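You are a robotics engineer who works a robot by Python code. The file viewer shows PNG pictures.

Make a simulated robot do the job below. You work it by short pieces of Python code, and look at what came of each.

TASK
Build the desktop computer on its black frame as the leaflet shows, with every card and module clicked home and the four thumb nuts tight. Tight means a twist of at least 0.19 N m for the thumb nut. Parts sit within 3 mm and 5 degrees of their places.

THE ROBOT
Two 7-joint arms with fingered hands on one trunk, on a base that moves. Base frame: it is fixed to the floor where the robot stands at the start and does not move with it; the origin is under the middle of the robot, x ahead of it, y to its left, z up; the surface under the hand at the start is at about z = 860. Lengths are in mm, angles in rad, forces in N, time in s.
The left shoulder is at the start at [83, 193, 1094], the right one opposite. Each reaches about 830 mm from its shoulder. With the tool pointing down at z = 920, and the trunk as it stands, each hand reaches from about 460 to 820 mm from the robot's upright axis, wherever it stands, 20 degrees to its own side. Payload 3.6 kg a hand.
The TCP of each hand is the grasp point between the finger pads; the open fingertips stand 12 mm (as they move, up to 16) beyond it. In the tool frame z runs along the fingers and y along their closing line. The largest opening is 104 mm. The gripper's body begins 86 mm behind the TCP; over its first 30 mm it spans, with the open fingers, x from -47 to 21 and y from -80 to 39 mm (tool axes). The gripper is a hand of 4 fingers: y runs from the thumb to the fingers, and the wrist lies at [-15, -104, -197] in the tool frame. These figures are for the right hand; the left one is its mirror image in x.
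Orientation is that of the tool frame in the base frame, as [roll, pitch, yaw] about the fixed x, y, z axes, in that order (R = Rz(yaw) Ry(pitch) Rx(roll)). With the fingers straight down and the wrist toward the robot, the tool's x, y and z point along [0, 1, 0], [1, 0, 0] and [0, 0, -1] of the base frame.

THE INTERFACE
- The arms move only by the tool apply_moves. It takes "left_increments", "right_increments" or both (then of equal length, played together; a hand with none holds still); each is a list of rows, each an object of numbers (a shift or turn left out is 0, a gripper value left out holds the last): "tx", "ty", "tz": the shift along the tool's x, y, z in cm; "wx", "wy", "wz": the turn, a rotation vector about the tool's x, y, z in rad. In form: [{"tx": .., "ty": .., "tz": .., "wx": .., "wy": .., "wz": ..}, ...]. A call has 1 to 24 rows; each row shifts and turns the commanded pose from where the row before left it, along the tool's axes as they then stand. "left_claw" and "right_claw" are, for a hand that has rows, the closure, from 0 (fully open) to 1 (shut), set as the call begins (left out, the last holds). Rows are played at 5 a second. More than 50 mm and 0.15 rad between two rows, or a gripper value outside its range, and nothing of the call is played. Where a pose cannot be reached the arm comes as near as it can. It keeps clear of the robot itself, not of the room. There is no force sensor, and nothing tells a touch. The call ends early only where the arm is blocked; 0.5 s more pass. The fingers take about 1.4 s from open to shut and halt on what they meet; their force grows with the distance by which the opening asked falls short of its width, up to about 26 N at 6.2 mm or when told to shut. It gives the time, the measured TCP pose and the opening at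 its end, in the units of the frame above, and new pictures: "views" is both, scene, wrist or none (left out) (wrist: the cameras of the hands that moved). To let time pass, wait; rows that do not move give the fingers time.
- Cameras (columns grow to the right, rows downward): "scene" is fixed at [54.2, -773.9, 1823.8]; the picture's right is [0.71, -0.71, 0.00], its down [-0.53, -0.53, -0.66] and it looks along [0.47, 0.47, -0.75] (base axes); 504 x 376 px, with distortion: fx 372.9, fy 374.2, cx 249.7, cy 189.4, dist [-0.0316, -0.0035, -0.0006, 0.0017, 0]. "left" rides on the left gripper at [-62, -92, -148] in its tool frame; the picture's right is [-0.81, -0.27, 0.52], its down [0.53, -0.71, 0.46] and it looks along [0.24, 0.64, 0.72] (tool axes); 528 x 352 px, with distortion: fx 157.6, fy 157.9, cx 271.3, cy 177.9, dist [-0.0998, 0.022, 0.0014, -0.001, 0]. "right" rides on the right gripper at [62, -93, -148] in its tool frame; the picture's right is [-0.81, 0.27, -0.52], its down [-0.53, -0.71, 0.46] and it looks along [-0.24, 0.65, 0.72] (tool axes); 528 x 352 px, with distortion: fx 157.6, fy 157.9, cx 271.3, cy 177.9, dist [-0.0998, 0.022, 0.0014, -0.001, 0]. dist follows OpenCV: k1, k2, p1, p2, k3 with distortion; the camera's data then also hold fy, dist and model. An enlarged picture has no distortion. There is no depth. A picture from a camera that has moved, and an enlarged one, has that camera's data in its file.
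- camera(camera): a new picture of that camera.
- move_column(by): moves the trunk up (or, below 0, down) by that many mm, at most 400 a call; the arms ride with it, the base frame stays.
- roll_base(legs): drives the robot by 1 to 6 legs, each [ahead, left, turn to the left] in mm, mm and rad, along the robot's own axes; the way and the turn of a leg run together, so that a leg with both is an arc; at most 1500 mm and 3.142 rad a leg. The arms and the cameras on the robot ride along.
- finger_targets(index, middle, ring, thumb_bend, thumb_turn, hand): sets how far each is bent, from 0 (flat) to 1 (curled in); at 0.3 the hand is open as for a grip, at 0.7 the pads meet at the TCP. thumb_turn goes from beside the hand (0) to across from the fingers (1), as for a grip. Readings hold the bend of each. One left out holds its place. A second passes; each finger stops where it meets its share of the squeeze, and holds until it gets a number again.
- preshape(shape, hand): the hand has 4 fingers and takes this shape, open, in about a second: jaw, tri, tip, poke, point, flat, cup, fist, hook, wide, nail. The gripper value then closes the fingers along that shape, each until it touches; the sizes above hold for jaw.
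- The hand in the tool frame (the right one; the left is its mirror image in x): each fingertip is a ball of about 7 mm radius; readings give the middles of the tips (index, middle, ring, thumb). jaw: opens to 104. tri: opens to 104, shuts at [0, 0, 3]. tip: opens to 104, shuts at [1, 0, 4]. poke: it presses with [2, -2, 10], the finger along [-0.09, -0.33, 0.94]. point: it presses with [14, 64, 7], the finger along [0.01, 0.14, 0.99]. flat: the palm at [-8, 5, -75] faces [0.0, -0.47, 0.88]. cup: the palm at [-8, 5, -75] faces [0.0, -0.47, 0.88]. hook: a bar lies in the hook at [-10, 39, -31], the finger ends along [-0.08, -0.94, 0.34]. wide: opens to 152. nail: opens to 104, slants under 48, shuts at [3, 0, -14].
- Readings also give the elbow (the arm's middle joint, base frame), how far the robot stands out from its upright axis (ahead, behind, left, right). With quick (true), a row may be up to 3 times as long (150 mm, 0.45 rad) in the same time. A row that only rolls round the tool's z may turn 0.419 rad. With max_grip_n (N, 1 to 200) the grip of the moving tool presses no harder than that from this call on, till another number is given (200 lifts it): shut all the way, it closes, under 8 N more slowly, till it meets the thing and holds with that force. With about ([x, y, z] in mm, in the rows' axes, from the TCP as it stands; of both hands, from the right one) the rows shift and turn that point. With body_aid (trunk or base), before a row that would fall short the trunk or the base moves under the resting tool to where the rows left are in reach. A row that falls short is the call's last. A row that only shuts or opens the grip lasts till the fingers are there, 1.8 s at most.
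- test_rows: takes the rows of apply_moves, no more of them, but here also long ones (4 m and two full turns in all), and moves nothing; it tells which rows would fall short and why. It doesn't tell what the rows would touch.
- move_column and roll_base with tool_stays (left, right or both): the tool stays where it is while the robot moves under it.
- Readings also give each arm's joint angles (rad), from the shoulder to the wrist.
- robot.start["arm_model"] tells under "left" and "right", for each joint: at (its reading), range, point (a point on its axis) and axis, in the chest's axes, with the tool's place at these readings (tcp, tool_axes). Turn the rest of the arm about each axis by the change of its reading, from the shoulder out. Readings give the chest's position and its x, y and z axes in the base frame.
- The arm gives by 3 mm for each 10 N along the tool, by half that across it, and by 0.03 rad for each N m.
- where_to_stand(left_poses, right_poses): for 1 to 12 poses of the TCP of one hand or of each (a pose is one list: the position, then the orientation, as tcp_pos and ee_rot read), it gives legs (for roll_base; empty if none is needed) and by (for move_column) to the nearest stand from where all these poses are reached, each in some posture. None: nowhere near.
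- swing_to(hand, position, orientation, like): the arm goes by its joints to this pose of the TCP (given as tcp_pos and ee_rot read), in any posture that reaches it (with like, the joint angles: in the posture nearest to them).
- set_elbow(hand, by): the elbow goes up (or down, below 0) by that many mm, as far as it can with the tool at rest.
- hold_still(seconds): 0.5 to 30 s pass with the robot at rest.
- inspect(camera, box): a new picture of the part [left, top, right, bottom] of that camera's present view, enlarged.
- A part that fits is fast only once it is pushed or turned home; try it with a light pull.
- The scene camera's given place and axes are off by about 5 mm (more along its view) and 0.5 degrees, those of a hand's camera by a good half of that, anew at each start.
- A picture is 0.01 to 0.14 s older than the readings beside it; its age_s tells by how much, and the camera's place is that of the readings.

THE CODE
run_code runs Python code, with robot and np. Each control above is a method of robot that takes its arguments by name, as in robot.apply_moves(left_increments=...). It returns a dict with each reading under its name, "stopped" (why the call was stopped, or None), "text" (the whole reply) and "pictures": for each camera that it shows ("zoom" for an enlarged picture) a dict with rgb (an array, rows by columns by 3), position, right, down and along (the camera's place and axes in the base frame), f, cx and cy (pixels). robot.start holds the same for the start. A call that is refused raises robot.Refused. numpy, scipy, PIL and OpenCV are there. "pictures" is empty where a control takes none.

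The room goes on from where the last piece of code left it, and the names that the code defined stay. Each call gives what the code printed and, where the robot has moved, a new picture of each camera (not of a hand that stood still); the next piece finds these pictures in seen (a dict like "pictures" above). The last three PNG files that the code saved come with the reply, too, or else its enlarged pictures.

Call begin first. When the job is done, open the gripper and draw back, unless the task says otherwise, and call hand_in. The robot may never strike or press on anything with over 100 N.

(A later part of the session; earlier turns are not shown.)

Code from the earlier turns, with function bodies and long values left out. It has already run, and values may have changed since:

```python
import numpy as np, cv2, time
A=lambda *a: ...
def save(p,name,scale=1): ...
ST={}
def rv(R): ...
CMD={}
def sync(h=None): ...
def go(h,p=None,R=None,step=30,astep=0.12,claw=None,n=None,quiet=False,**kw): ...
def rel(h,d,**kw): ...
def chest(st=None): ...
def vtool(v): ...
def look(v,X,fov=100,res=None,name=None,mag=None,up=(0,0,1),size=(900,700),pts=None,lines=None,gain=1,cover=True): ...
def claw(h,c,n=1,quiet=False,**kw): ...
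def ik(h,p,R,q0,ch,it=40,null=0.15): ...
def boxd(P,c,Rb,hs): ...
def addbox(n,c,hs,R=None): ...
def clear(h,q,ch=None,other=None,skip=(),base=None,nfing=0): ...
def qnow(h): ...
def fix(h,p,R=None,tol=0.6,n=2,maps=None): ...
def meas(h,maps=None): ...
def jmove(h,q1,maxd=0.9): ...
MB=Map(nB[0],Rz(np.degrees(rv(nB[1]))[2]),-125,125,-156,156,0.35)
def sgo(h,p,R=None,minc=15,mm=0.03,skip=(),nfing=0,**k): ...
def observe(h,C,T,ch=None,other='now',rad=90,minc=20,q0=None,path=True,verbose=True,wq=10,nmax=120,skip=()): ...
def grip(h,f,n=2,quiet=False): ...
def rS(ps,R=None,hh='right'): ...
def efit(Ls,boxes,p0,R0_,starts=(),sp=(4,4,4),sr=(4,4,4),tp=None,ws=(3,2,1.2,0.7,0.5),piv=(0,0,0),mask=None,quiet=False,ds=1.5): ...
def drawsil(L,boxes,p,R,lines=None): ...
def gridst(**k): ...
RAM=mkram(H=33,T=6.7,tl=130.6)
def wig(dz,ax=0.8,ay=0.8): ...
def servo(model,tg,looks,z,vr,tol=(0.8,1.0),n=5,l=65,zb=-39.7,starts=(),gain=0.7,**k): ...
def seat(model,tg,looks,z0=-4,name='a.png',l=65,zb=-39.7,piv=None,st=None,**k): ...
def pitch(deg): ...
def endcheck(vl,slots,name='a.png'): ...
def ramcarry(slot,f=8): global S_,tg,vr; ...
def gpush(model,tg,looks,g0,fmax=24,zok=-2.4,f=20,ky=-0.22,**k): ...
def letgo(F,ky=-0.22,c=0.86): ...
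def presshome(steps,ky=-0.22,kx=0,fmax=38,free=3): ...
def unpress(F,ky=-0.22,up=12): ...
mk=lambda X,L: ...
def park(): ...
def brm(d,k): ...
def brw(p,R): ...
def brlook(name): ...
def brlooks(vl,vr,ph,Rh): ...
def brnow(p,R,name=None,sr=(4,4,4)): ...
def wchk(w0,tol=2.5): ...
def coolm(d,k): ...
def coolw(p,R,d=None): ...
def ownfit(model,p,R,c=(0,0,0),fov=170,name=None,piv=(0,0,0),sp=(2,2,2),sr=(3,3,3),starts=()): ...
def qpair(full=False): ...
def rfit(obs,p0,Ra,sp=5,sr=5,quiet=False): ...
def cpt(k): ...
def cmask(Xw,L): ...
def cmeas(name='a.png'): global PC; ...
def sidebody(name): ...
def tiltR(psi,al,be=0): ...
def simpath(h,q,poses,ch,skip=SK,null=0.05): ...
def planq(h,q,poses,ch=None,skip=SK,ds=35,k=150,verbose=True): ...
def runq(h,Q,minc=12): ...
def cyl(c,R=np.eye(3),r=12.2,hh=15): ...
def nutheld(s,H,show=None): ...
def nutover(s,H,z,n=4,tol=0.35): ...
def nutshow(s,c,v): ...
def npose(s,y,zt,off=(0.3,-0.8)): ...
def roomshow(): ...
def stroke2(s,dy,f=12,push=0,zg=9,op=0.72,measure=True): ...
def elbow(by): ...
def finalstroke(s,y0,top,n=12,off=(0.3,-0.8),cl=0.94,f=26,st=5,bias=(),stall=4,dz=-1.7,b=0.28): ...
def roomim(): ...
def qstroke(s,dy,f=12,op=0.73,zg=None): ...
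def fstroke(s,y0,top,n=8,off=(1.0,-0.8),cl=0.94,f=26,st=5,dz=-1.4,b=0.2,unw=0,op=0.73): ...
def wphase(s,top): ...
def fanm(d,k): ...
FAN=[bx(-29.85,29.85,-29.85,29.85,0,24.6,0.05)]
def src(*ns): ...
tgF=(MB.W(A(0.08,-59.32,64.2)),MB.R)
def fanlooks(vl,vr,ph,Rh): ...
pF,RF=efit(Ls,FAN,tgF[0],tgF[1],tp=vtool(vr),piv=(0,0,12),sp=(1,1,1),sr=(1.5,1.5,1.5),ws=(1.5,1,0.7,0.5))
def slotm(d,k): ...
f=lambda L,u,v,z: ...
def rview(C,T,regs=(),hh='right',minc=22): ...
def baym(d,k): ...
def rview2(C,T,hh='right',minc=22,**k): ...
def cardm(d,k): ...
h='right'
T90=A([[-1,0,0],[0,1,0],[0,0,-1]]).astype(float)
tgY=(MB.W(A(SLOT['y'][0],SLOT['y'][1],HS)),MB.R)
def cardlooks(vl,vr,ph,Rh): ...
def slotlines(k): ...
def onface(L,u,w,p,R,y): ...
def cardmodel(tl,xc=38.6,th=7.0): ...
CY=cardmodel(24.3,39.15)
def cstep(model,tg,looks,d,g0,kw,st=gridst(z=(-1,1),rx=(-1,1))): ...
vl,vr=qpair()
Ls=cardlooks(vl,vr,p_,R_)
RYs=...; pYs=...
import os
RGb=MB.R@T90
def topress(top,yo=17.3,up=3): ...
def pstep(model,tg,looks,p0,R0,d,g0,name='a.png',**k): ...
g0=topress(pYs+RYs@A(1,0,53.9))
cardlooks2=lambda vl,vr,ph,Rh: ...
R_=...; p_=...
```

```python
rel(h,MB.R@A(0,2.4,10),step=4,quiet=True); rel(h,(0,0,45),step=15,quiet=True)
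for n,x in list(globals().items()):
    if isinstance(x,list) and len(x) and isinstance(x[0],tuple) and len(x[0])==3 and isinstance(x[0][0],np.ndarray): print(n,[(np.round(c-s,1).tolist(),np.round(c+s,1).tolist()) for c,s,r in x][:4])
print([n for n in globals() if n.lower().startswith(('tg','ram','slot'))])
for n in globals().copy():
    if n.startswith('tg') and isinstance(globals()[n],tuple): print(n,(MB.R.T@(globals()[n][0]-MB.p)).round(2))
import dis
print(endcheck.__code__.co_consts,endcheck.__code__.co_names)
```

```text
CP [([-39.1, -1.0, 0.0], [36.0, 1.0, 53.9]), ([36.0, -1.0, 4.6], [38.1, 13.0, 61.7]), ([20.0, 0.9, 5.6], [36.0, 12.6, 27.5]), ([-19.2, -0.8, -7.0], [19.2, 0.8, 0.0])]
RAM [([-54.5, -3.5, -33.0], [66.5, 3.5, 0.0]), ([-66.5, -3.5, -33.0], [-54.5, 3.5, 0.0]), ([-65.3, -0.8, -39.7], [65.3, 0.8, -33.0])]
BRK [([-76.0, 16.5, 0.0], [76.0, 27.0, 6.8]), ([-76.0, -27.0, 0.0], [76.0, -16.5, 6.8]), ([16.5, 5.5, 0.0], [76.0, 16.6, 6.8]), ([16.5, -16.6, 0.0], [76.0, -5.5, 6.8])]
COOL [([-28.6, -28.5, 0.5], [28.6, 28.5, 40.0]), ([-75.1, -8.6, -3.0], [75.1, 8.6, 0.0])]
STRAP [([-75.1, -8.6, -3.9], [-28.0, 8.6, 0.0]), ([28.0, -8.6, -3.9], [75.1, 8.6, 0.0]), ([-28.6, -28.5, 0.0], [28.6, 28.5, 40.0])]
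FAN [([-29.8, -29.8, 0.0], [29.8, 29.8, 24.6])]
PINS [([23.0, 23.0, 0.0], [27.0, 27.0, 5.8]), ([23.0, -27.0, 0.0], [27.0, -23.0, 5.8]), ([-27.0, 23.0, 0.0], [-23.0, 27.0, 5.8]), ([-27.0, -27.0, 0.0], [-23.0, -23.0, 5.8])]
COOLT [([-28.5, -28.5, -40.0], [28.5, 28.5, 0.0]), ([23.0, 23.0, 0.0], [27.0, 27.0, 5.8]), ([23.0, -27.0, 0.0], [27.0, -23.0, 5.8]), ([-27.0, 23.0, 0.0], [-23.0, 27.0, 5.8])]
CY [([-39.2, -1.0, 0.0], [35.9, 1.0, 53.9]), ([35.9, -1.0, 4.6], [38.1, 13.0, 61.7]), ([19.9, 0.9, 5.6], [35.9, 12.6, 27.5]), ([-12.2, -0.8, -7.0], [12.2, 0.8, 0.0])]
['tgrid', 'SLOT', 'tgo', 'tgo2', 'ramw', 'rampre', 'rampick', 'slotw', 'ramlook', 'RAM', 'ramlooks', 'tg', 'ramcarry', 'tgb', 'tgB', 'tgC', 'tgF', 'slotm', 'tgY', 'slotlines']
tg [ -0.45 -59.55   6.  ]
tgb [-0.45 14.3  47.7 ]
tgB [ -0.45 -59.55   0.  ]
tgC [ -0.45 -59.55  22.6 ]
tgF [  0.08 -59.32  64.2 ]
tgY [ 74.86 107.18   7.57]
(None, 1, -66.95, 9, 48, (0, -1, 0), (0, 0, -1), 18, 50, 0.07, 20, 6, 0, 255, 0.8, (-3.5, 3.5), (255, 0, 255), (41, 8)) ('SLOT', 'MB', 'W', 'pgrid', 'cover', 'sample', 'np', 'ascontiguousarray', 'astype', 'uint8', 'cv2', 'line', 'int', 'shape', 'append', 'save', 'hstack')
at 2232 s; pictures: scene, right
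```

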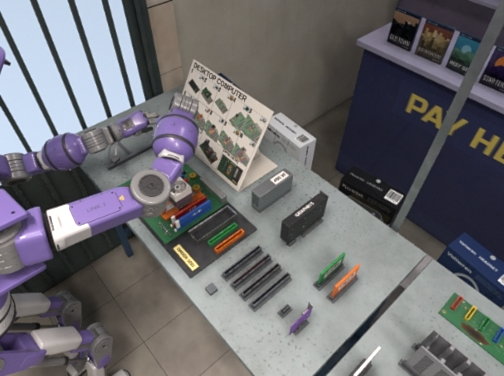

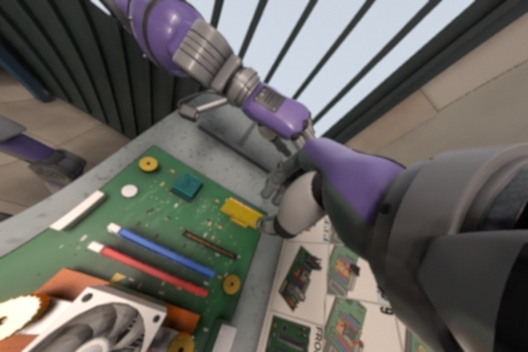

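```python
RAMY=(14.3,-7.7,-111.6,-133.6)
def rtop(y,x,up=3): return MB.W(A(x,y-17.3,41+11.8+up))
ps=[rtop(14.3,0),rtop(14.3,0,60),rtop(-7.7,55),rtop(-7.7,55,60)]
q=qnow('right')
for p in ps+[rtop(-111.6,55),rtop(-133.6,55),rtop(-133.6,0)]:
    q,m,_=ik('right',p,RGb,q,chest()); print(q.round(2),round(m,2),clear('right',q,None,None,skip=('low','ramL','ramR','io'),nfing=1))
oS=rS(ps,RGb)
for C in [(-230,20,75),(-200,40,80),(-180,70,80)]:
    print(C); o=observe('left',MB.W(A(*C)),MB.W(A(-30,3,30)),other=oS)
```

```text
[ 1.63  0.79 -1.21  1.57  1.73 -1.15 -0.76] 0.85 (np.float64(32.11877531659786), 'cool2')
[ 1.76  0.81 -1.23  1.59  1.81 -1.22 -0.71] 0.79 (np.float64(83.80711258169627), 'cool2')
[ 1.7   0.71 -1.25  1.26  1.84 -1.21 -0.98] 0.79 (np.float64(33.1449191062696), 'cool2')
[ 1.82  0.73 -1.27  1.29  1.88 -1.28 -0.92] 0.72 (np.float64(84.3898236869454), 'cool2')
[ 1.69  0.89 -1.23  1.22  1.95 -1.3  -1.19] 0.71 (np.float64(36.53460700947397), 'cool2')
[ 1.68  0.92 -1.23  1.19  1.96 -1.33 -1.24] 0.68 (np.float64(47.289732044769394), 'cool2')
[ 1.6   1.09 -1.2   1.52  1.95 -1.24 -1.12] 0.77 (np.float64(38.99729724794055), 'cool2')
(-230, 20, 75)
869 cands
sc-2 q [ 1.    0.38 -1.33  2.16 -0.86 -1.42  0.78] tcp [391.  77. 971.] z [ 0.8   0.29 -0.53] cam [216.  16. 955.] clr 33 other path 14 ycard m0.36
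sc994 q [ 0.57  0.12 -0.95  2.15 -1.13 -1.16  0.28] tcp [380.  98. 986.] z [ 0.74  0.5  -0.45] cam [216.  16. 955.] clr 46 other path 7 ycard m0.36
sc999 q [ 0.96  0.21 -1.21  2.1  -0.23 -0.78 -0.63] tcp [361. -93. 993.] z [ 0.97 -0.14 -0.2 ] cam [216.  16. 955.] clr 40 other path -40 other m0.42
(-200, 40, 80)
1058 cands
sc-2 q [ 0.55  0.09 -0.83  2.12 -1.16 -1.06  0.31] tcp [ 404.  125. 1000.] z [ 0.74  0.53 -0.41] cam [248.  34. 960.] clr 44 body path 13 low m0.39
sc-2 q [ 0.63  0.14 -0.88  2.12 -1.02 -1.12  0.28] tcp [411. 116. 991.] z [ 0.74  0.5  -0.45] cam [248.  34. 960.] clr 36 other path 16 low m0.39
sc-1 q [ 0.92  0.29 -1.16  2.11 -0.95 -1.46  0.4 ] tcp [407. 122. 995.] z [ 0.71  0.56 -0.42] cam [248.  34. 960.] clr 39 other path 25 low m0.40
(-180, 70, 80)
1377 cands
sc4 q [ 1.14  0.46 -1.24  2.08 -0.47 -1.41  0.65] tcp [441. 132. 947.] z [ 0.65  0.4  -0.64] cam [269.  63. 960.] clr 20 low path 14 ycard m0.44
sc29 q [ 0.73  0.36 -0.88  2.2  -0.89 -0.7   0.16] tcp [ 420.   85. 1058.] z [ 0.96  0.24 -0.12] cam [256.  83. 971.] clr 30 other path 21 other m0.31
sc31 q [ 0.57  0.22 -0.53  2.12 -0.4  -0.47  0.13] tcp [ 453.  113. 1017.] z [ 0.91  0.02 -0.41] cam [272.  99. 976.] clr 43 other path 36 ycard m0.39
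at 2232 s; pictures: none, as the robot has not moved
```

```python
sgo('left',CMD['left'][0]+A(-100,0,70),quiet=True)
o=observe('left',MB.W(A(-215,30,80)),MB.W(A(-30,3,30)),other=oS,minc=28); assert o[0][6][0]>20
jmove('left',o[0][1]); sync()
sgo('right',rtop(14.3,0,60),RGb,quiet=True,skip=('low','ramL','ramR','io'),nfing=1)
sgo('right',rtop(14.3,0,14),RGb,step=15,quiet=True,skip=('low','ramL','ramR','io'),nfing=1)
vl,vr=qpair(full=True)
L=look(vl,MB.W(A(-60,3,28)),70,size=(1000,900),gain=1.3); im=L.im
for y in RAMY[:2]: L.im=drawsil(L,RAM,MB.W(A(-0.45,y,41)),MB.R)
save(L.im,'a.png')
```

```text
940 cands
sc-8 q [ 0.87  0.24 -1.19  2.13 -1.1  -1.58  0.37] tcp [ 379.  131. 1001.] z [ 0.66  0.65 -0.39] cam [232.  25. 960.] clr 62 other path 60 other m0.38
sc-4 q [ 0.6   0.13 -0.91  2.14 -1.07 -1.14  0.27] tcp [395. 107. 991.] z [ 0.74  0.5  -0.45] cam [232.  25. 960.] clr 39 other path 39 other m0.37
sc-1 q [ 0.93  0.26 -1.27  2.13 -1.15 -1.71  0.43] tcp [ 369.  141. 1007.] z [ 0.63  0.68 -0.37] cam [232.  25. 960.] clr 75 low path 66 low m0.30
l t2235 p [ 378.   131.8 1000.5] err [-1.   1.3 -0.6] [ 0.2  0.2 -0.2] w 28.3 q [ 1.    0.29 -1.31  2.13 -1.02 -1.71  0.44]
at 2237 s; pictures: scene, right, left, a.png
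```

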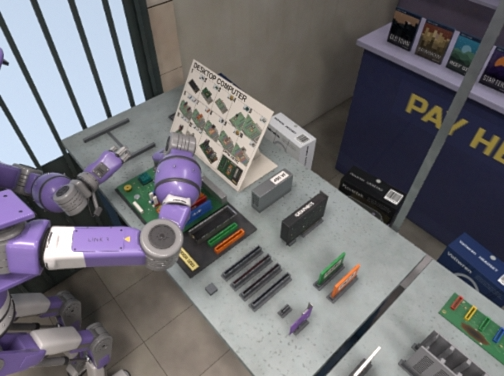

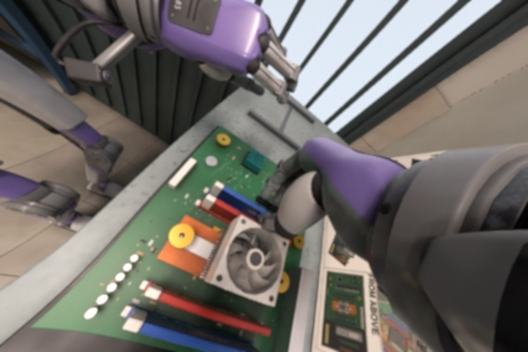

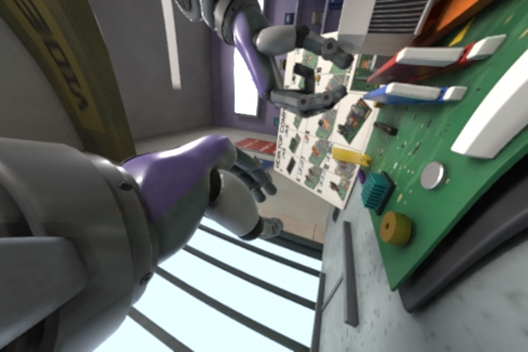

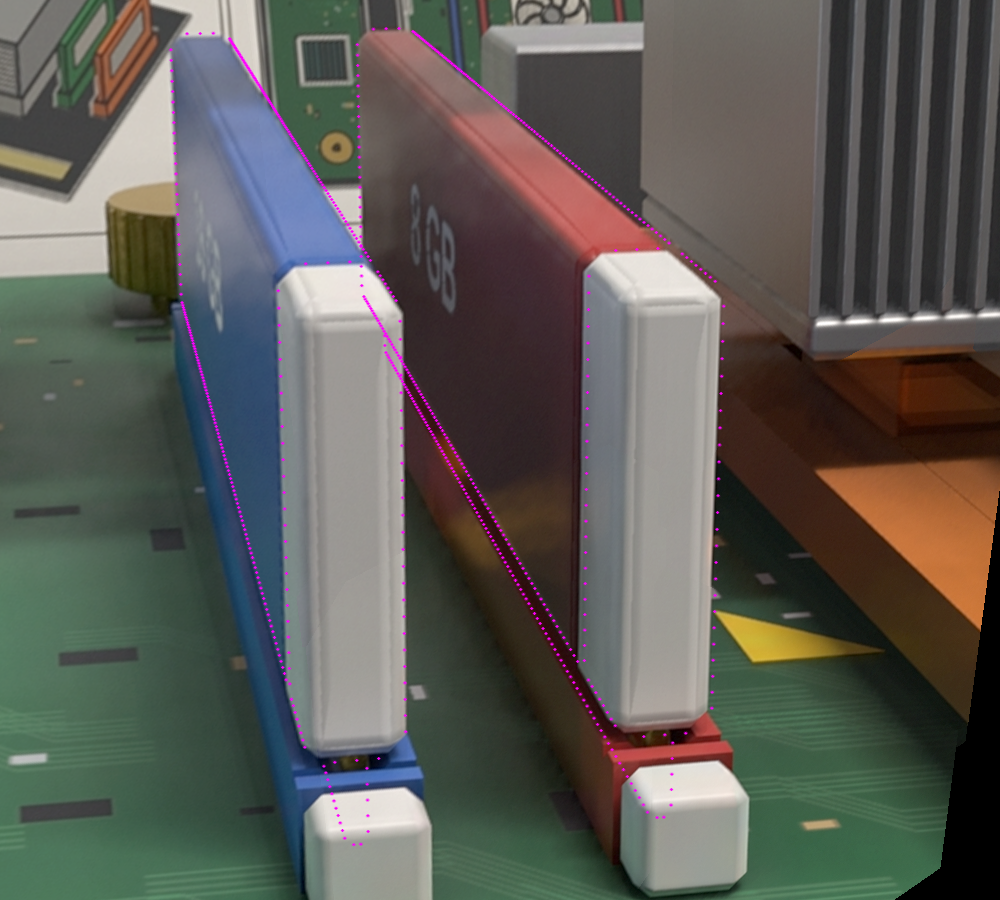

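```python
print('give',(vtool(vr)[0]-CMD[h][0]).round(2),ST['right_fingertips'],(MB.R.T@(vtool(vr)[0]-MB.p)).round(1))
La=look(vl,MB.W(A(-10,-30,75)),110,size=(900,850),gain=1.3); a=drawsil(La,FAN,pF,RF)
rel('right',MB.R@A(0,4,0),n=1,quiet=True); rel('right',MB.R@A(0,6,45),step=10,quiet=True)
vl,vr=qpair(); Lb=look(vl,MB.W(A(-10,-30,75)),110,size=(900,850),gain=1.3)
Ls=[Lb,look(vr,pF+A(0,0,12),130,size=(900,850),gain=1.3)]
p2,R2=efit(Ls,FAN,pF,RF,tp=vtool(vr),piv=(0,0,12),sp=(1,1,1),sr=(1.5,1.5,1.5),ws=(1.5,1,0.7,0.5)); print(tgF[1].T@(p2-tgF[0]),np.degrees(rv(tgF[1].T@R2)))
save(np.hstack([a,drawsil(Lb,FAN,pF,RF)]),'a.png')
```

```text
give [ 0.45  2.6  12.4 ] [[8.6, 18.2, 3.9], [-9.0, 17.5, 3.8], [-25.2, -6.3, -55.3], [-0.1, -14.2, 2.6]] [ 0.3 -0.4 79.2]
efit [np.float64(0.32), np.float64(0.86)] [-0.08 -0.27  0.72  0.31 -1.06 -0.08] others [np.float64(0.58)]
[0.233 0.031 0.862] [ 0.043 -1.003 -0.203]
at 2240 s; pictures: scene, right, a.png
```

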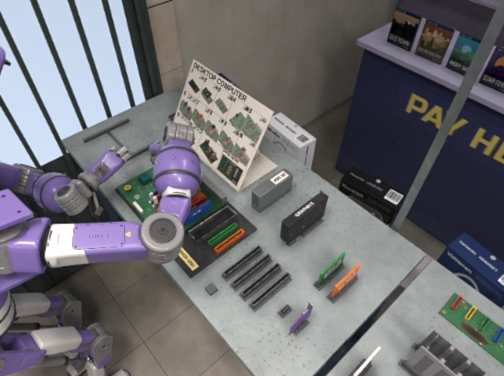

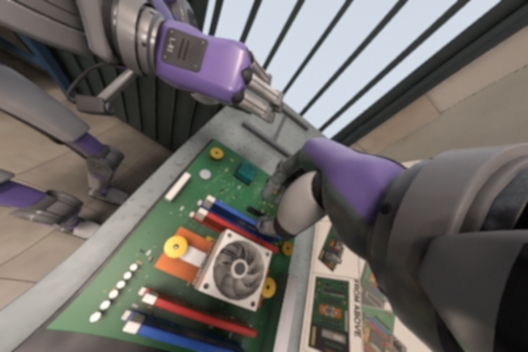

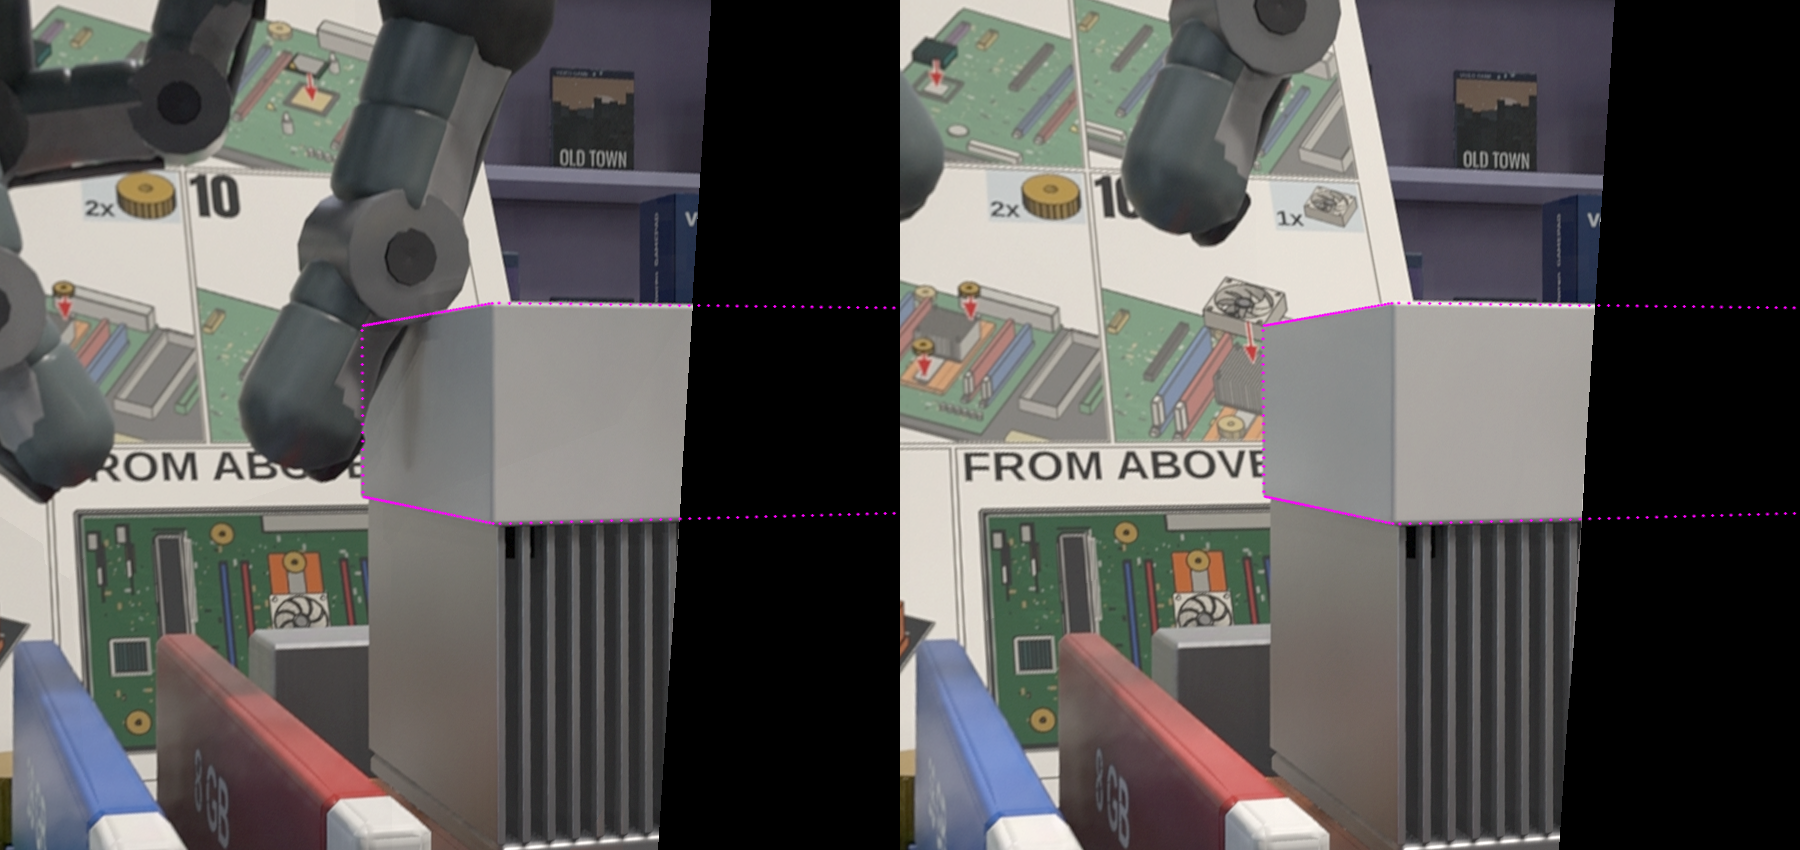

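```python
def fsph(p,R,w,hh='right'):
    g=max(w,0)/2; m=1 if hh=='right' else -1; S=[]
    for x in (8.7,-8.7): S+=[(x,g+7,3.8,8),(x,g+11,-3,7.5),(x,g+16,-12,9.5),(x,g+19,-22,9),(x,g+23,-33,11),(x,g+20,-50,11)]
    S+=[(0,-g-7,3.4,8),(0,-g-11,-5,7.5),(0,-g-16,-16,9.5),(0,-g-18,-27,9),(0,-g-22,-42,12),(0,-40,-62,20),(-5,-48,-85,28),(-8,-50,-105,33)]
    S+=[(-25,33,-40,11),(-25,18,-39,9),(-25,6,-39,10),(-25,-3,-50,9),(-12,18,-80,30),(-30,18,-80,20)]
    S=A(S); return np.c_[p+(S[:,:3]*A(m,1,1))@R.T,S[:,3]]
FB={}
def fbox(n,x0,x1,y0,y1,z1,z0=-10): FB[n]=(MB.W(A((x0+x1)/2,(y0+y1)/2,(z0+z1)/2)),MB.R,A(x1-x0,y1-y0,z1-z0)/2)
fbox('fan',-30,30,-89.3,-29.3,89.2); fbox('io',100.7,121.3,-149.5,-29.5,32)
for i,y in enumerate(RAMY): fbox('ram%d'%i,-67,66,y-3.5,y+3.5,41)
for n,(x,y,z) in dict(n1=(65.5,-59.65,38.3),n2=(-66.4,-59.7,38.3),n3=(98.9,13,15),n4=(-99,110.5,15)).items(): fbox(n,x-11,x+11,y-11,y+11,z)
fbox('ycard',34.6,112,106,108.3,62.5); fbox('ybr',109,112.5,106,120.5,70.3); fbox('yport',93,110,107,120,36); fbox('sink',-48,-13,97,132,19)
def fclear(p,R,w,skip=(),hh='right',n=3):
    S=fsph(p,R,w,hh); o=sorted((round(float((boxd(S[:,:3],*b)-S[:,3]).min()),1),k) for k,b in FB.items() if k not in skip); return o[:n]
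print(fclear(MB.W(A(0.3,-0.4,79.2)),RGb,21))
for y in RAMY:
    for x in (50,-50): print(y,x,fclear(rtop(y,x,0),RGb,21,n=4))
```

```text
[(-3.0, 'fan'), (26.4, 'ram0'), (27.4, 'ram1')]
14.3 50 [(0.0, 'ram0'), (4.5, 'ram1'), (8.8, 'fan'), (22.6, 'n1')]
14.3 -50 [(0.0, 'ram0'), (4.5, 'ram1'), (8.8, 'fan'), (22.8, 'n2')]
-7.7 50 [(0.0, 'ram1'), (5.5, 'n1'), (8.8, 'fan'), (12.0, 'ram0')]
-7.7 -50 [(0.0, 'ram1'), (0.6, 'fan'), (5.8, 'n2'), (12.0, 'ram0')]
-111.6 50 [(0.0, 'ram2'), (1.8, 'fan'), (4.5, 'ram3'), (31.9, 'n1')]
-111.6 -50 [(-3.5, 'fan'), (0.0, 'ram2'), (4.5, 'ram3'), (31.8, 'n2')]
-133.6 50 [(0.0, 'ram3'), (12.0, 'ram2'), (19.3, 'fan'), (37.3, 'io')]
-133.6 -50 [(0.0, 'ram3'), (12.0, 'ram2'), (17.8, 'fan'), (50.4, 'n2')]
at 2240 s; pictures: none, as the robot has not moved
```

```python
def fpath(p0,p1,R,w,skip=(),minc=3):
    c=min(fclear(p0+(p1-p0)*s,R,w,skip,n=1)[0] for s in np.linspace(0,1,12))
    if c[0]<minc: raise RuntimeError('fingers: %s'%(c,))
    return c
def ramfit(y,vl,vr,name=None,own=True):
    p0=MB.W(A(-0.45,y,41)); Ls=[look(vl,MB.W(A(-55,y,28)),50,size=(600,700),gain=1.3)]
    p,R=efit(Ls,RAM,p0,MB.R,gridst(rx=(-1.5,1.5)),piv=(0,0,-36),sp=(0.1,0.3,0.5),sr=(3,0.1,0.05),ws=(1.2,0.7,0.5),quiet=True)
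    if name: save(drawsil(Ls[0],RAM,p,R),name)
    return (MB.R.T@(p-p0)).round(2),np.degrees(rv(MB.R.T@R))[0].round(2)
def ramtest(i,x=54):
    y=RAMY[i]; p=rtop(y,x,3); hi=p+A(0,0,55); pm=meas(h,[MB])[0]; off=CMD[h][0]-pm
    print(fpath(pm,hi,RGb,21),fpath(hi,p,RGb,21,skip=('ram%d'%i,)))
    go(h,hi+off,RGb,step=20,quiet=True); go(h,p+off+A(0,0,5),step=12,quiet=True); go(h,CMD[h][0]+(p-meas(h,[MB])[0]),step=4,quiet=True)
    vl,vr=qpair(); g0=vtool(vr)[0]-CMD[h][0]; print('free',ramfit(y,vl,vr),(MB.R.T@(vtool(vr)[0]-p)).round(1))
    for d in [(0,-0.9,-7),(0,-1.6,0),(0,3.2,0),(0,-1.6,0)]:
        rel(h,MB.R@A(*d),step=3.5,quiet=True); vl,vr=qpair(); print(ramfit(y,vl,vr,'a.png'),'F',((vtool(vr)[0]-CMD[h][0]-g0)@MB.R/A(.15,.15,.3)).round(1),(MB.R.T@(vtool(vr)[0]-p)).round(1))
    rel(h,MB.R@A(0,0.9,7),step=3.5,quiet=True); rel(h,(0,0,55),step=14,quiet=True); vl,vr=qpair(); print('after',ramfit(y,vl,vr))
ramtest(0)
```

```text
(14.5, 'fan') (6.7, 'ram1')
free (array([-0.01,  0.02, -0.11]), np.float64(0.03)) [ 0.4 -0.   0.1]
(array([-0.01, -0.45, -0.11]), np.float64(0.76)) F [ 1.6  4.1 13.3] [ 0.6 -0.3 -2.9]
(array([-0.01, -0.68, -0.13]), np.float64(1.12)) F [-0.7 12.7 14.6] [ 0.3 -0.6 -2.5]
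(array([-0.01, -0.69, -0.13]), np.float64(1.13)) F [-3.2  6.2 13.2] [-0.1  1.6 -3. ]
(array([-0.01, -0.21, -0.11]), np.float64(0.38)) F [-0.8 11.9 15. ] [ 0.3  0.9 -2.4]
after (array([-0.01,  0.5 , -0.12]), np.float64(-0.73))
at 2248 s; pictures: scene, right, a.png
```

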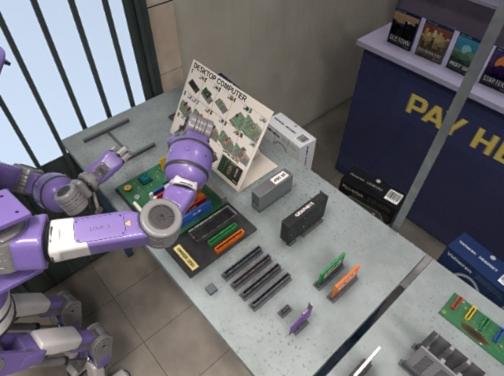

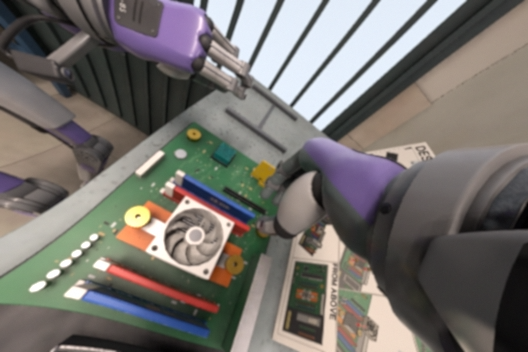

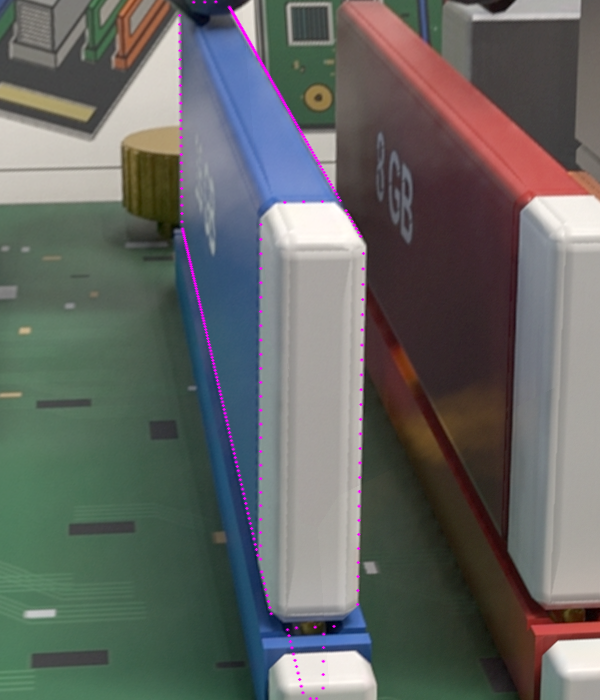

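```python
claw(h,0.88,n=2,quiet=True); print(ST['right_width'],ST['right_fingertips'])
y=RAMY[0]; ty=ST['right_fingertips'][3][1]
p=MB.W(A(52,y+0.4-3.5-7.3-ty,41-3.5+3.5)); print(MB.R.T@(p-MB.p),fclear(p,RGb,ST['right_width'],n=5))
pm=meas(h,[MB])[0]; print(fpath(pm,p+A(0,0,16),RGb,12))
go(h,CMD[h][0]+(p+A(0,0,17)-pm),step=12,quiet=True)
go(h,CMD[h][0]+(p+A(0,0,11)-meas(h,[MB])[0]),step=4,quiet=True)
vl,vr=qpair(); print((MB.R.T@(vtool(vr)[0]-p)).round(1),ramfit(y,vl,vr))
L=look(vl,MB.W(A(40,5,45)),70,size=(900,800),gain=1.3); save(L.im,'a.png')
```

```text
12.5 [[8.9, 12.6, 4.5], [-7.8, 13.5, 4.3], [-25.2, -6.3, -55.3], [-0.6, -13.5, 2.9]]
[52.  17.4 41. ] [(-1.4, 'ram0'), (-0.9, 'ram1'), (6.8, 'fan'), (27.7, 'n3'), (38.2, 'n1')]
(6.1, 'ram0')
[ 0.2  0.1 11.7] (array([-0.01,  0.5 , -0.14]), np.float64(-0.7))
at 2251 s; pictures: scene, right, a.png
```

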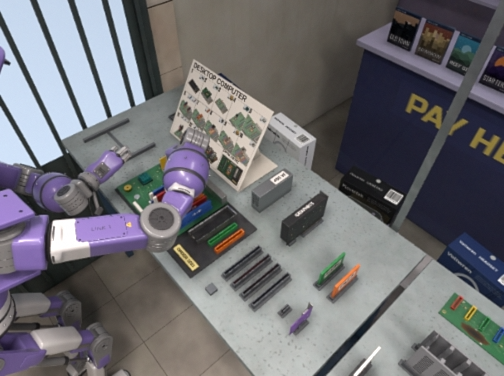

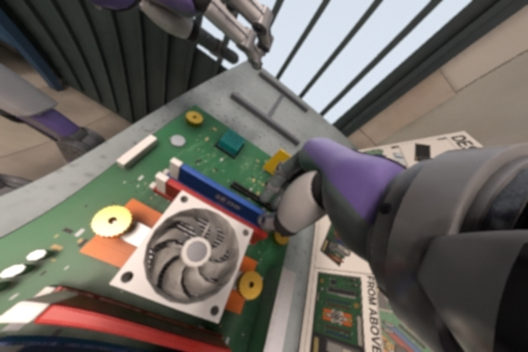

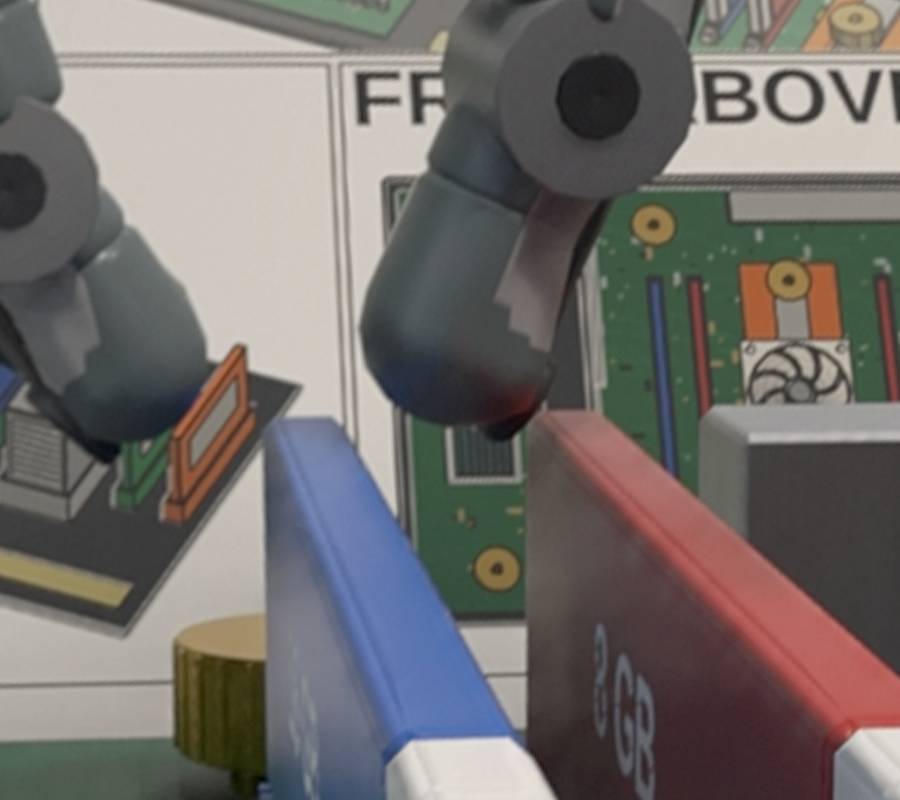

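```python
def ramfit2(y,vl,name=None):
    p0=MB.W(A(-0.45,y,41)); Ls=[look(vl,MB.W(A(-20,y,30)),70,size=(800,900),gain=1.3)]
    p,R=efit(Ls,RAM,p0,MB.R,gridst(rx=(-1.5,1.5),ry=(0,-0.8)),piv=(-60,0,-36),sp=(0.1,0.3,0.7),sr=(3,1,0.05),ws=(1.5,1,0.7,0.5),quiet=True,tp=meas(h,[MB]))
    if name: save(drawsil(Ls[0],RAM,p0,MB.R),name)
    e=[(MB.R.T@(p+R@A(x,0,0)-p0))[2].round(2) for x in (-66,66)]
    return e,np.degrees(rv(MB.R.T@R))[0].round(2)
g0=vtool(vr)[0]-CMD[h][0]
rel(h,MB.R@A(0,0.7,-11.5),step=3,quiet=True)
vl,vr=qpair(); print((MB.R.T@(vtool(vr)[0]-p)).round(1),((vtool(vr)[0]-CMD[h][0]-g0)@MB.R).round(1),ramfit2(y,vl),ramfit(RAMY[1],vl,vr))
grip(h,10,n=2)
vl,vr=qpair(); print((MB.R.T@(vtool(vr)[0]-p)).round(1),((vtool(vr)[0]-CMD[h][0]-g0)@MB.R).round(1),ramfit2(y,vl,'a.png'),ramfit(RAMY[1],vl,vr))
```

```text
[1.7 1.2 1.7] [1.4 0.4 1.5] ([np.float64(-0.18), np.float64(-0.46)], np.float64(-0.86)) (array([-0.  , -0.24, -0.1 ]), np.float64(0.48))
right claw 1.0 w 3.8 [[9.0, 6.5, 2.9], [-7.1, 5.5, 4.2], [-25.4, -6.5, -64.9], [-0.6, -12.2, 3.3]] [0.7, 0.7, 1.0, 0.66, 1.0] 
[1.6 1.  0.6] [1.4 0.2 0.3] ([np.float64(-0.18), np.float64(-0.32)], np.float64(-1.2)) (array([-0.  , -0.44, -0.1 ]), np.float64(0.82))
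at 2255 s; pictures: scene, right, a.png
```

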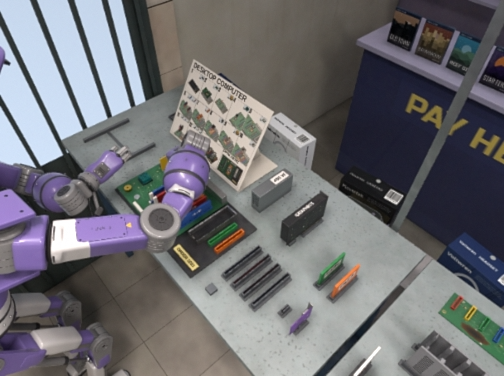

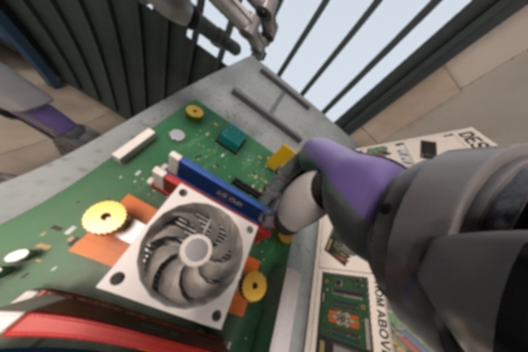

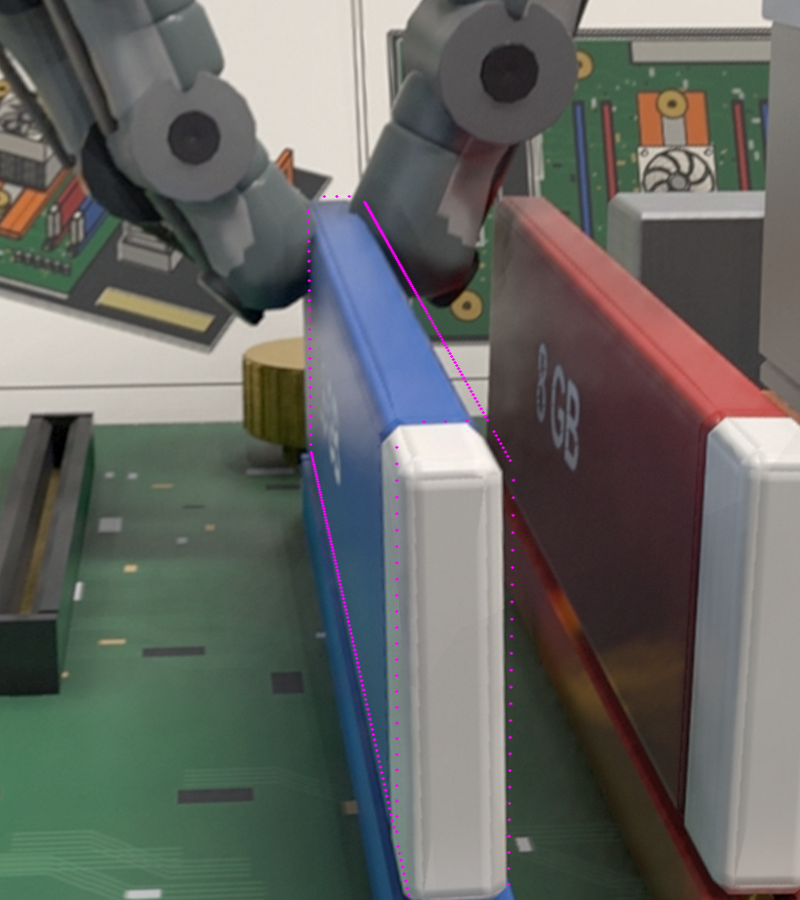

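```python
g1=vtool(vr)[0]-CMD[h][0]; z1=vtool(vr)[0][2]; up=0
for i in range(5):
    rel(h,MB.R@A(0,0.1,1.2),n=1,quiet=True); up+=1.2; vl,vr=qpair(); e,r=ramfit2(y,vl,'a.png'); F=(vtool(vr)[0]-CMD[h][0]-g1)[2]/0.3
    print('up',round(up,1),'tcp rise %.2f'%(vtool(vr)[0][2]-z1),'F %.1f'%F,e,r,A(ST[h+'_fingertips'])[[0,1,3]].tolist())
    if e[1]>0.5 or F<-10: break
```

```text
up 1.2 tcp rise 0.02 F -3.9 [np.float64(-0.2), np.float64(-0.26)] -1.69 [[8.5, 6.1, 3.1], [-8.1, 5.0, 4.4], [-0.6, -12.2, 3.3]]
up 2.4 tcp rise 0.34 F -6.9 [np.float64(-0.23), np.float64(-0.26)] -1.77 [[8.5, 6.2, 3.7], [-8.1, 5.9, 3.1], [-0.6, -12.2, 3.3]]
up 3.6 tcp rise 0.79 F -9.4 [np.float64(-0.22), np.float64(-0.27)] -2.16 [[7.7, 5.6, 2.8], [-8.0, 4.3, 4.1], [-0.6, -12.2, 3.3]]
up 4.8 tcp rise 1.36 F -11.5 [np.float64(-0.22), np.float64(-0.46)] -2.28 [[7.7, 5.6, 2.8], [-8.0, 4.3, 4.1], [-0.6, -12.2, 3.3]]
at 2256 s; pictures: scene, a.png
```

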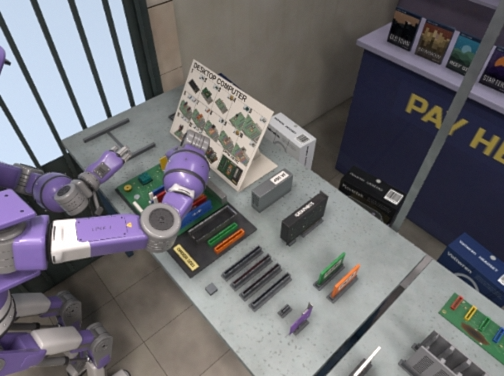

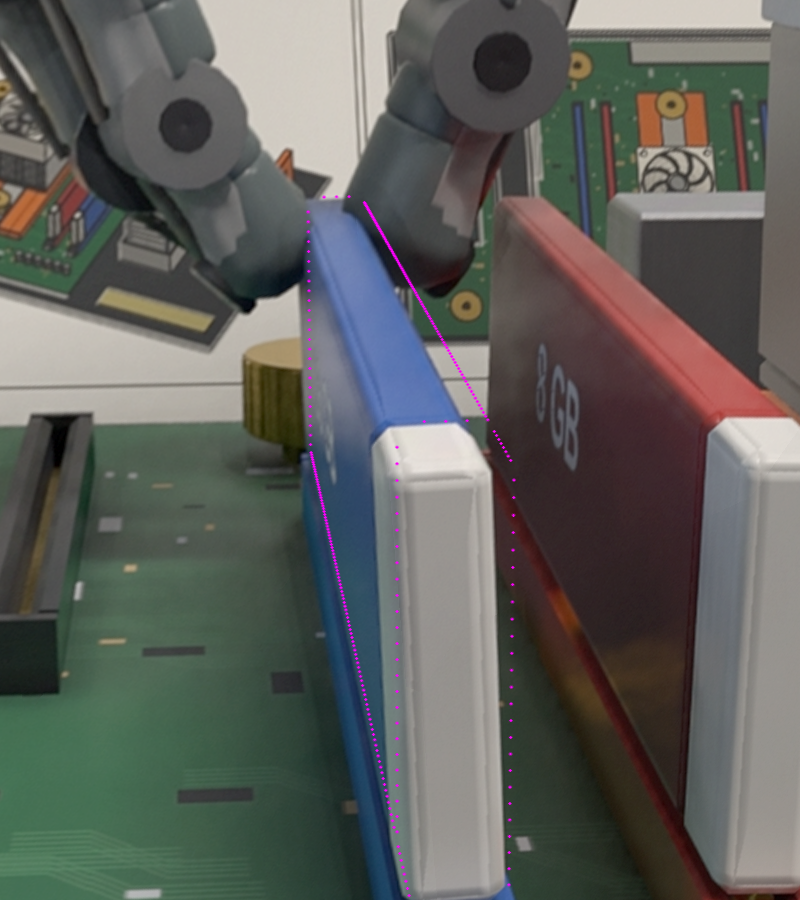

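```python
rel(h,MB.R@A(0,-1.6,-4.2),n=2,quiet=True); vl,vr=qpair(); e,r=ramfit2(y,vl); print(e,r)
if abs(r)>0.6:
    rel(h,MB.R@A(0,np.radians(r)*36*1.3,0),n=1,quiet=True); vl,vr=qpair(); print(ramfit2(y,vl))
claw(h,0.895,n=2,max_grip_n=200,quiet=True); print(ST['right_fingertips']); vl,vr=qpair(); print(ramfit(y,vl,vr),ramfit(RAMY[1],vl,vr))
rel(h,(0,0,14),step=3.5,quiet=True); rel(h,(0,0,50),step=14,quiet=True)
vl,vr=qpair(); print(ramfit(y,vl,vr),ramfit(RAMY[1],vl,vr))
L=look(vl,MB.W(A(-60,3,28)),70,size=(900,800),gain=1.3)
for yy in RAMY[:2]: L.im=drawsil(L,RAM,MB.W(A(-0.45,yy,41)),MB.R)
save(L.im,'a.png')
```

```text
[np.float64(-0.21), np.float64(-0.31)] -1.81
([np.float64(-0.21), np.float64(-0.08)], np.float64(0.12))
[[8.1, 9.3, 3.8], [-8.3, 8.4, 4.6], [-25.0, -3.6, -65.1], [-1.2, -16.1, 1.9]]
(array([-0.01, -0.2 , -0.09]), np.float64(0.36)) (array([-0.  , -2.32, -0.04]), np.float64(3.53))
(array([-0.01, -0.29, -0.1 ]), np.float64(0.49)) (array([-0.01, -1.65, -0.2 ]), np.float64(2.57))
at 2261 s; pictures: scene, right, a.png
```

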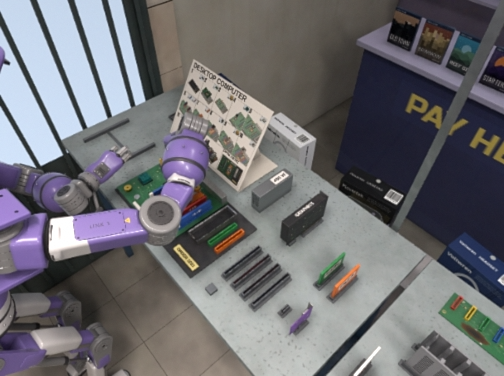

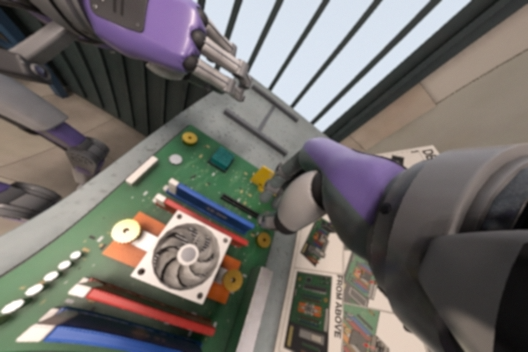

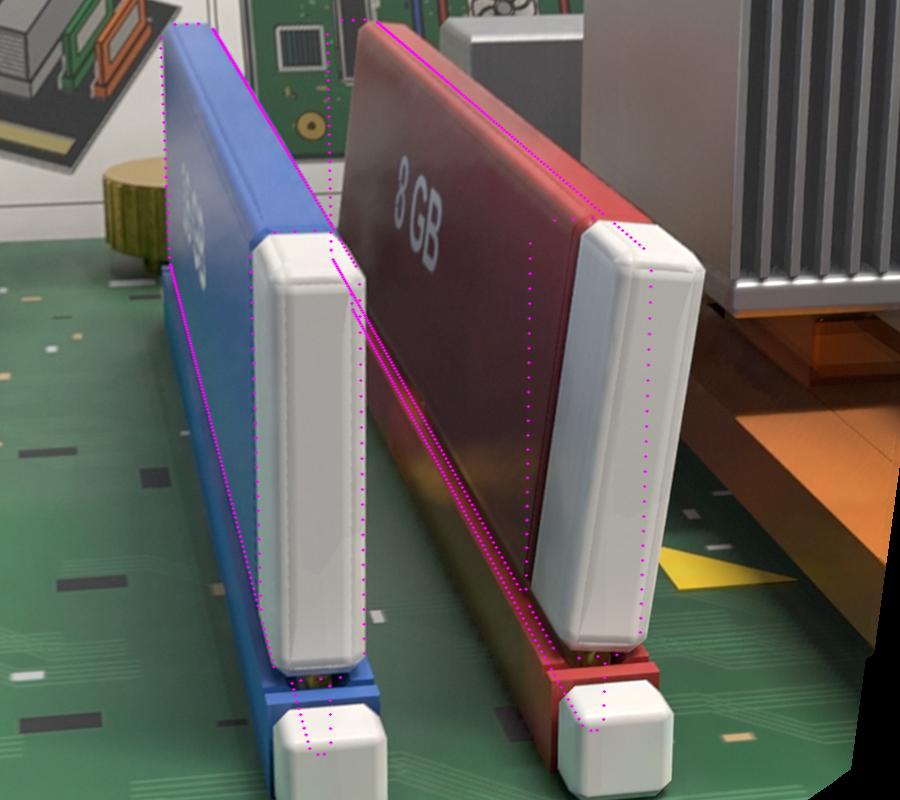

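```python
def ramfit(y,vl,vr=None,name=None,st=(-6,-4,-2,2,4,6,8)):
    p0=MB.W(A(-0.45,y,41)); Ls=[look(vl,MB.W(A(-55,y,28)),50,size=(600,700),gain=1.3)]
    p,R=efit(Ls,RAM,p0,MB.R,gridst(rx=st),piv=(0,0,-36),sp=(0.1,0.3,0.5),sr=(8,0.1,0.05),ws=(1.2,0.7,0.5),quiet=True)
    if name: save(drawsil(Ls[0],RAM,p,R),name)
    return (MB.R.T@(p-p0)).round(2),float(np.degrees(rv(MB.R.T@R))[0].round(2))
print(ramfit(RAMY[1],vl))
claw(h,0.55,n=2,quiet=True); ty=ST['right_fingertips'][3][1]; w=ST['right_width']; print(w,ST['right_fingertips'])
p=MB.W(A(53,-7.7-3.5-4.3-1.5-7.2-ty,41-3+3.3)); print(MB.R.T@(p-MB.p),fclear(p,RGb,w,n=5),fclear(p+MB.R@A(0,6,0),RGb,w,n=5))
pm=meas(h,[MB])[0]; print(fpath(pm,p+A(0,0,40),RGb,w),fpath(p+A(0,0,40),p,RGb,w))
go(h,CMD[h][0]+(p+A(0,0,40)-pm),step=12,quiet=True); rel(h,(0,0,-26),step=10,quiet=True)
go(h,CMD[h][0]+(p-meas(h,[MB])[0]),step=4,quiet=True)
vl,vr=qpair(); print((MB.R.T@(vtool(vr)[0]-p)).round(1),ramfit(RAMY[1],vl))
for i in range(6):
    r=ramfit(RAMY[1],vl)[1]
    if r<0.6: break
    rel(h,MB.R@A(0,min(2.5,max(0.6,np.radians(r)*33*0.8)),0),n=1,quiet=True); vl,vr=qpair(); print((MB.R.T@(vtool(vr)[0]-p)).round(1),ramfit(RAMY[1],vl,name='a.png'))
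```

```text
(array([-0.  , -4.28, -0.38]), 6.89)
44.5 [[8.7, 29.8, 4.9], [-9.0, 30.0, 3.9], [-24.6, -7.6, -54.7], [-0.2, -31.2, 2.7]]
[53.   7.  41.3] [(3.1, 'ram1'), (7.0, 'fan'), (10.4, 'ram0'), (16.3, 'n1'), (28.6, 'n3')] [(-2.9, 'ram1'), (7.1, 'fan'), (16.4, 'ram0'), (20.7, 'n1'), (31.1, 'n3')]
(14.9, 'fan') (3.1, 'ram1')
[ 0.2 -0.5 -0.4] (array([-0.  , -4.24, -0.41]), 6.87)
[-0.   1.8 -0.4] (array([-0.  , -3.86, -0.34]), 6.21)
[ 0.5  4.6 -1.2] (array([-0.  , -1.88, -0.18]), 3.06)
[ 0.4  5.9 -1.4] (array([-0.  , -0.88, -0.11]), 1.42)
[-0.2  6.5 -1.2] (array([-0.  , -0.01, -0.11]), 0.05)
at 2268 s; pictures: scene, right, a.png
```

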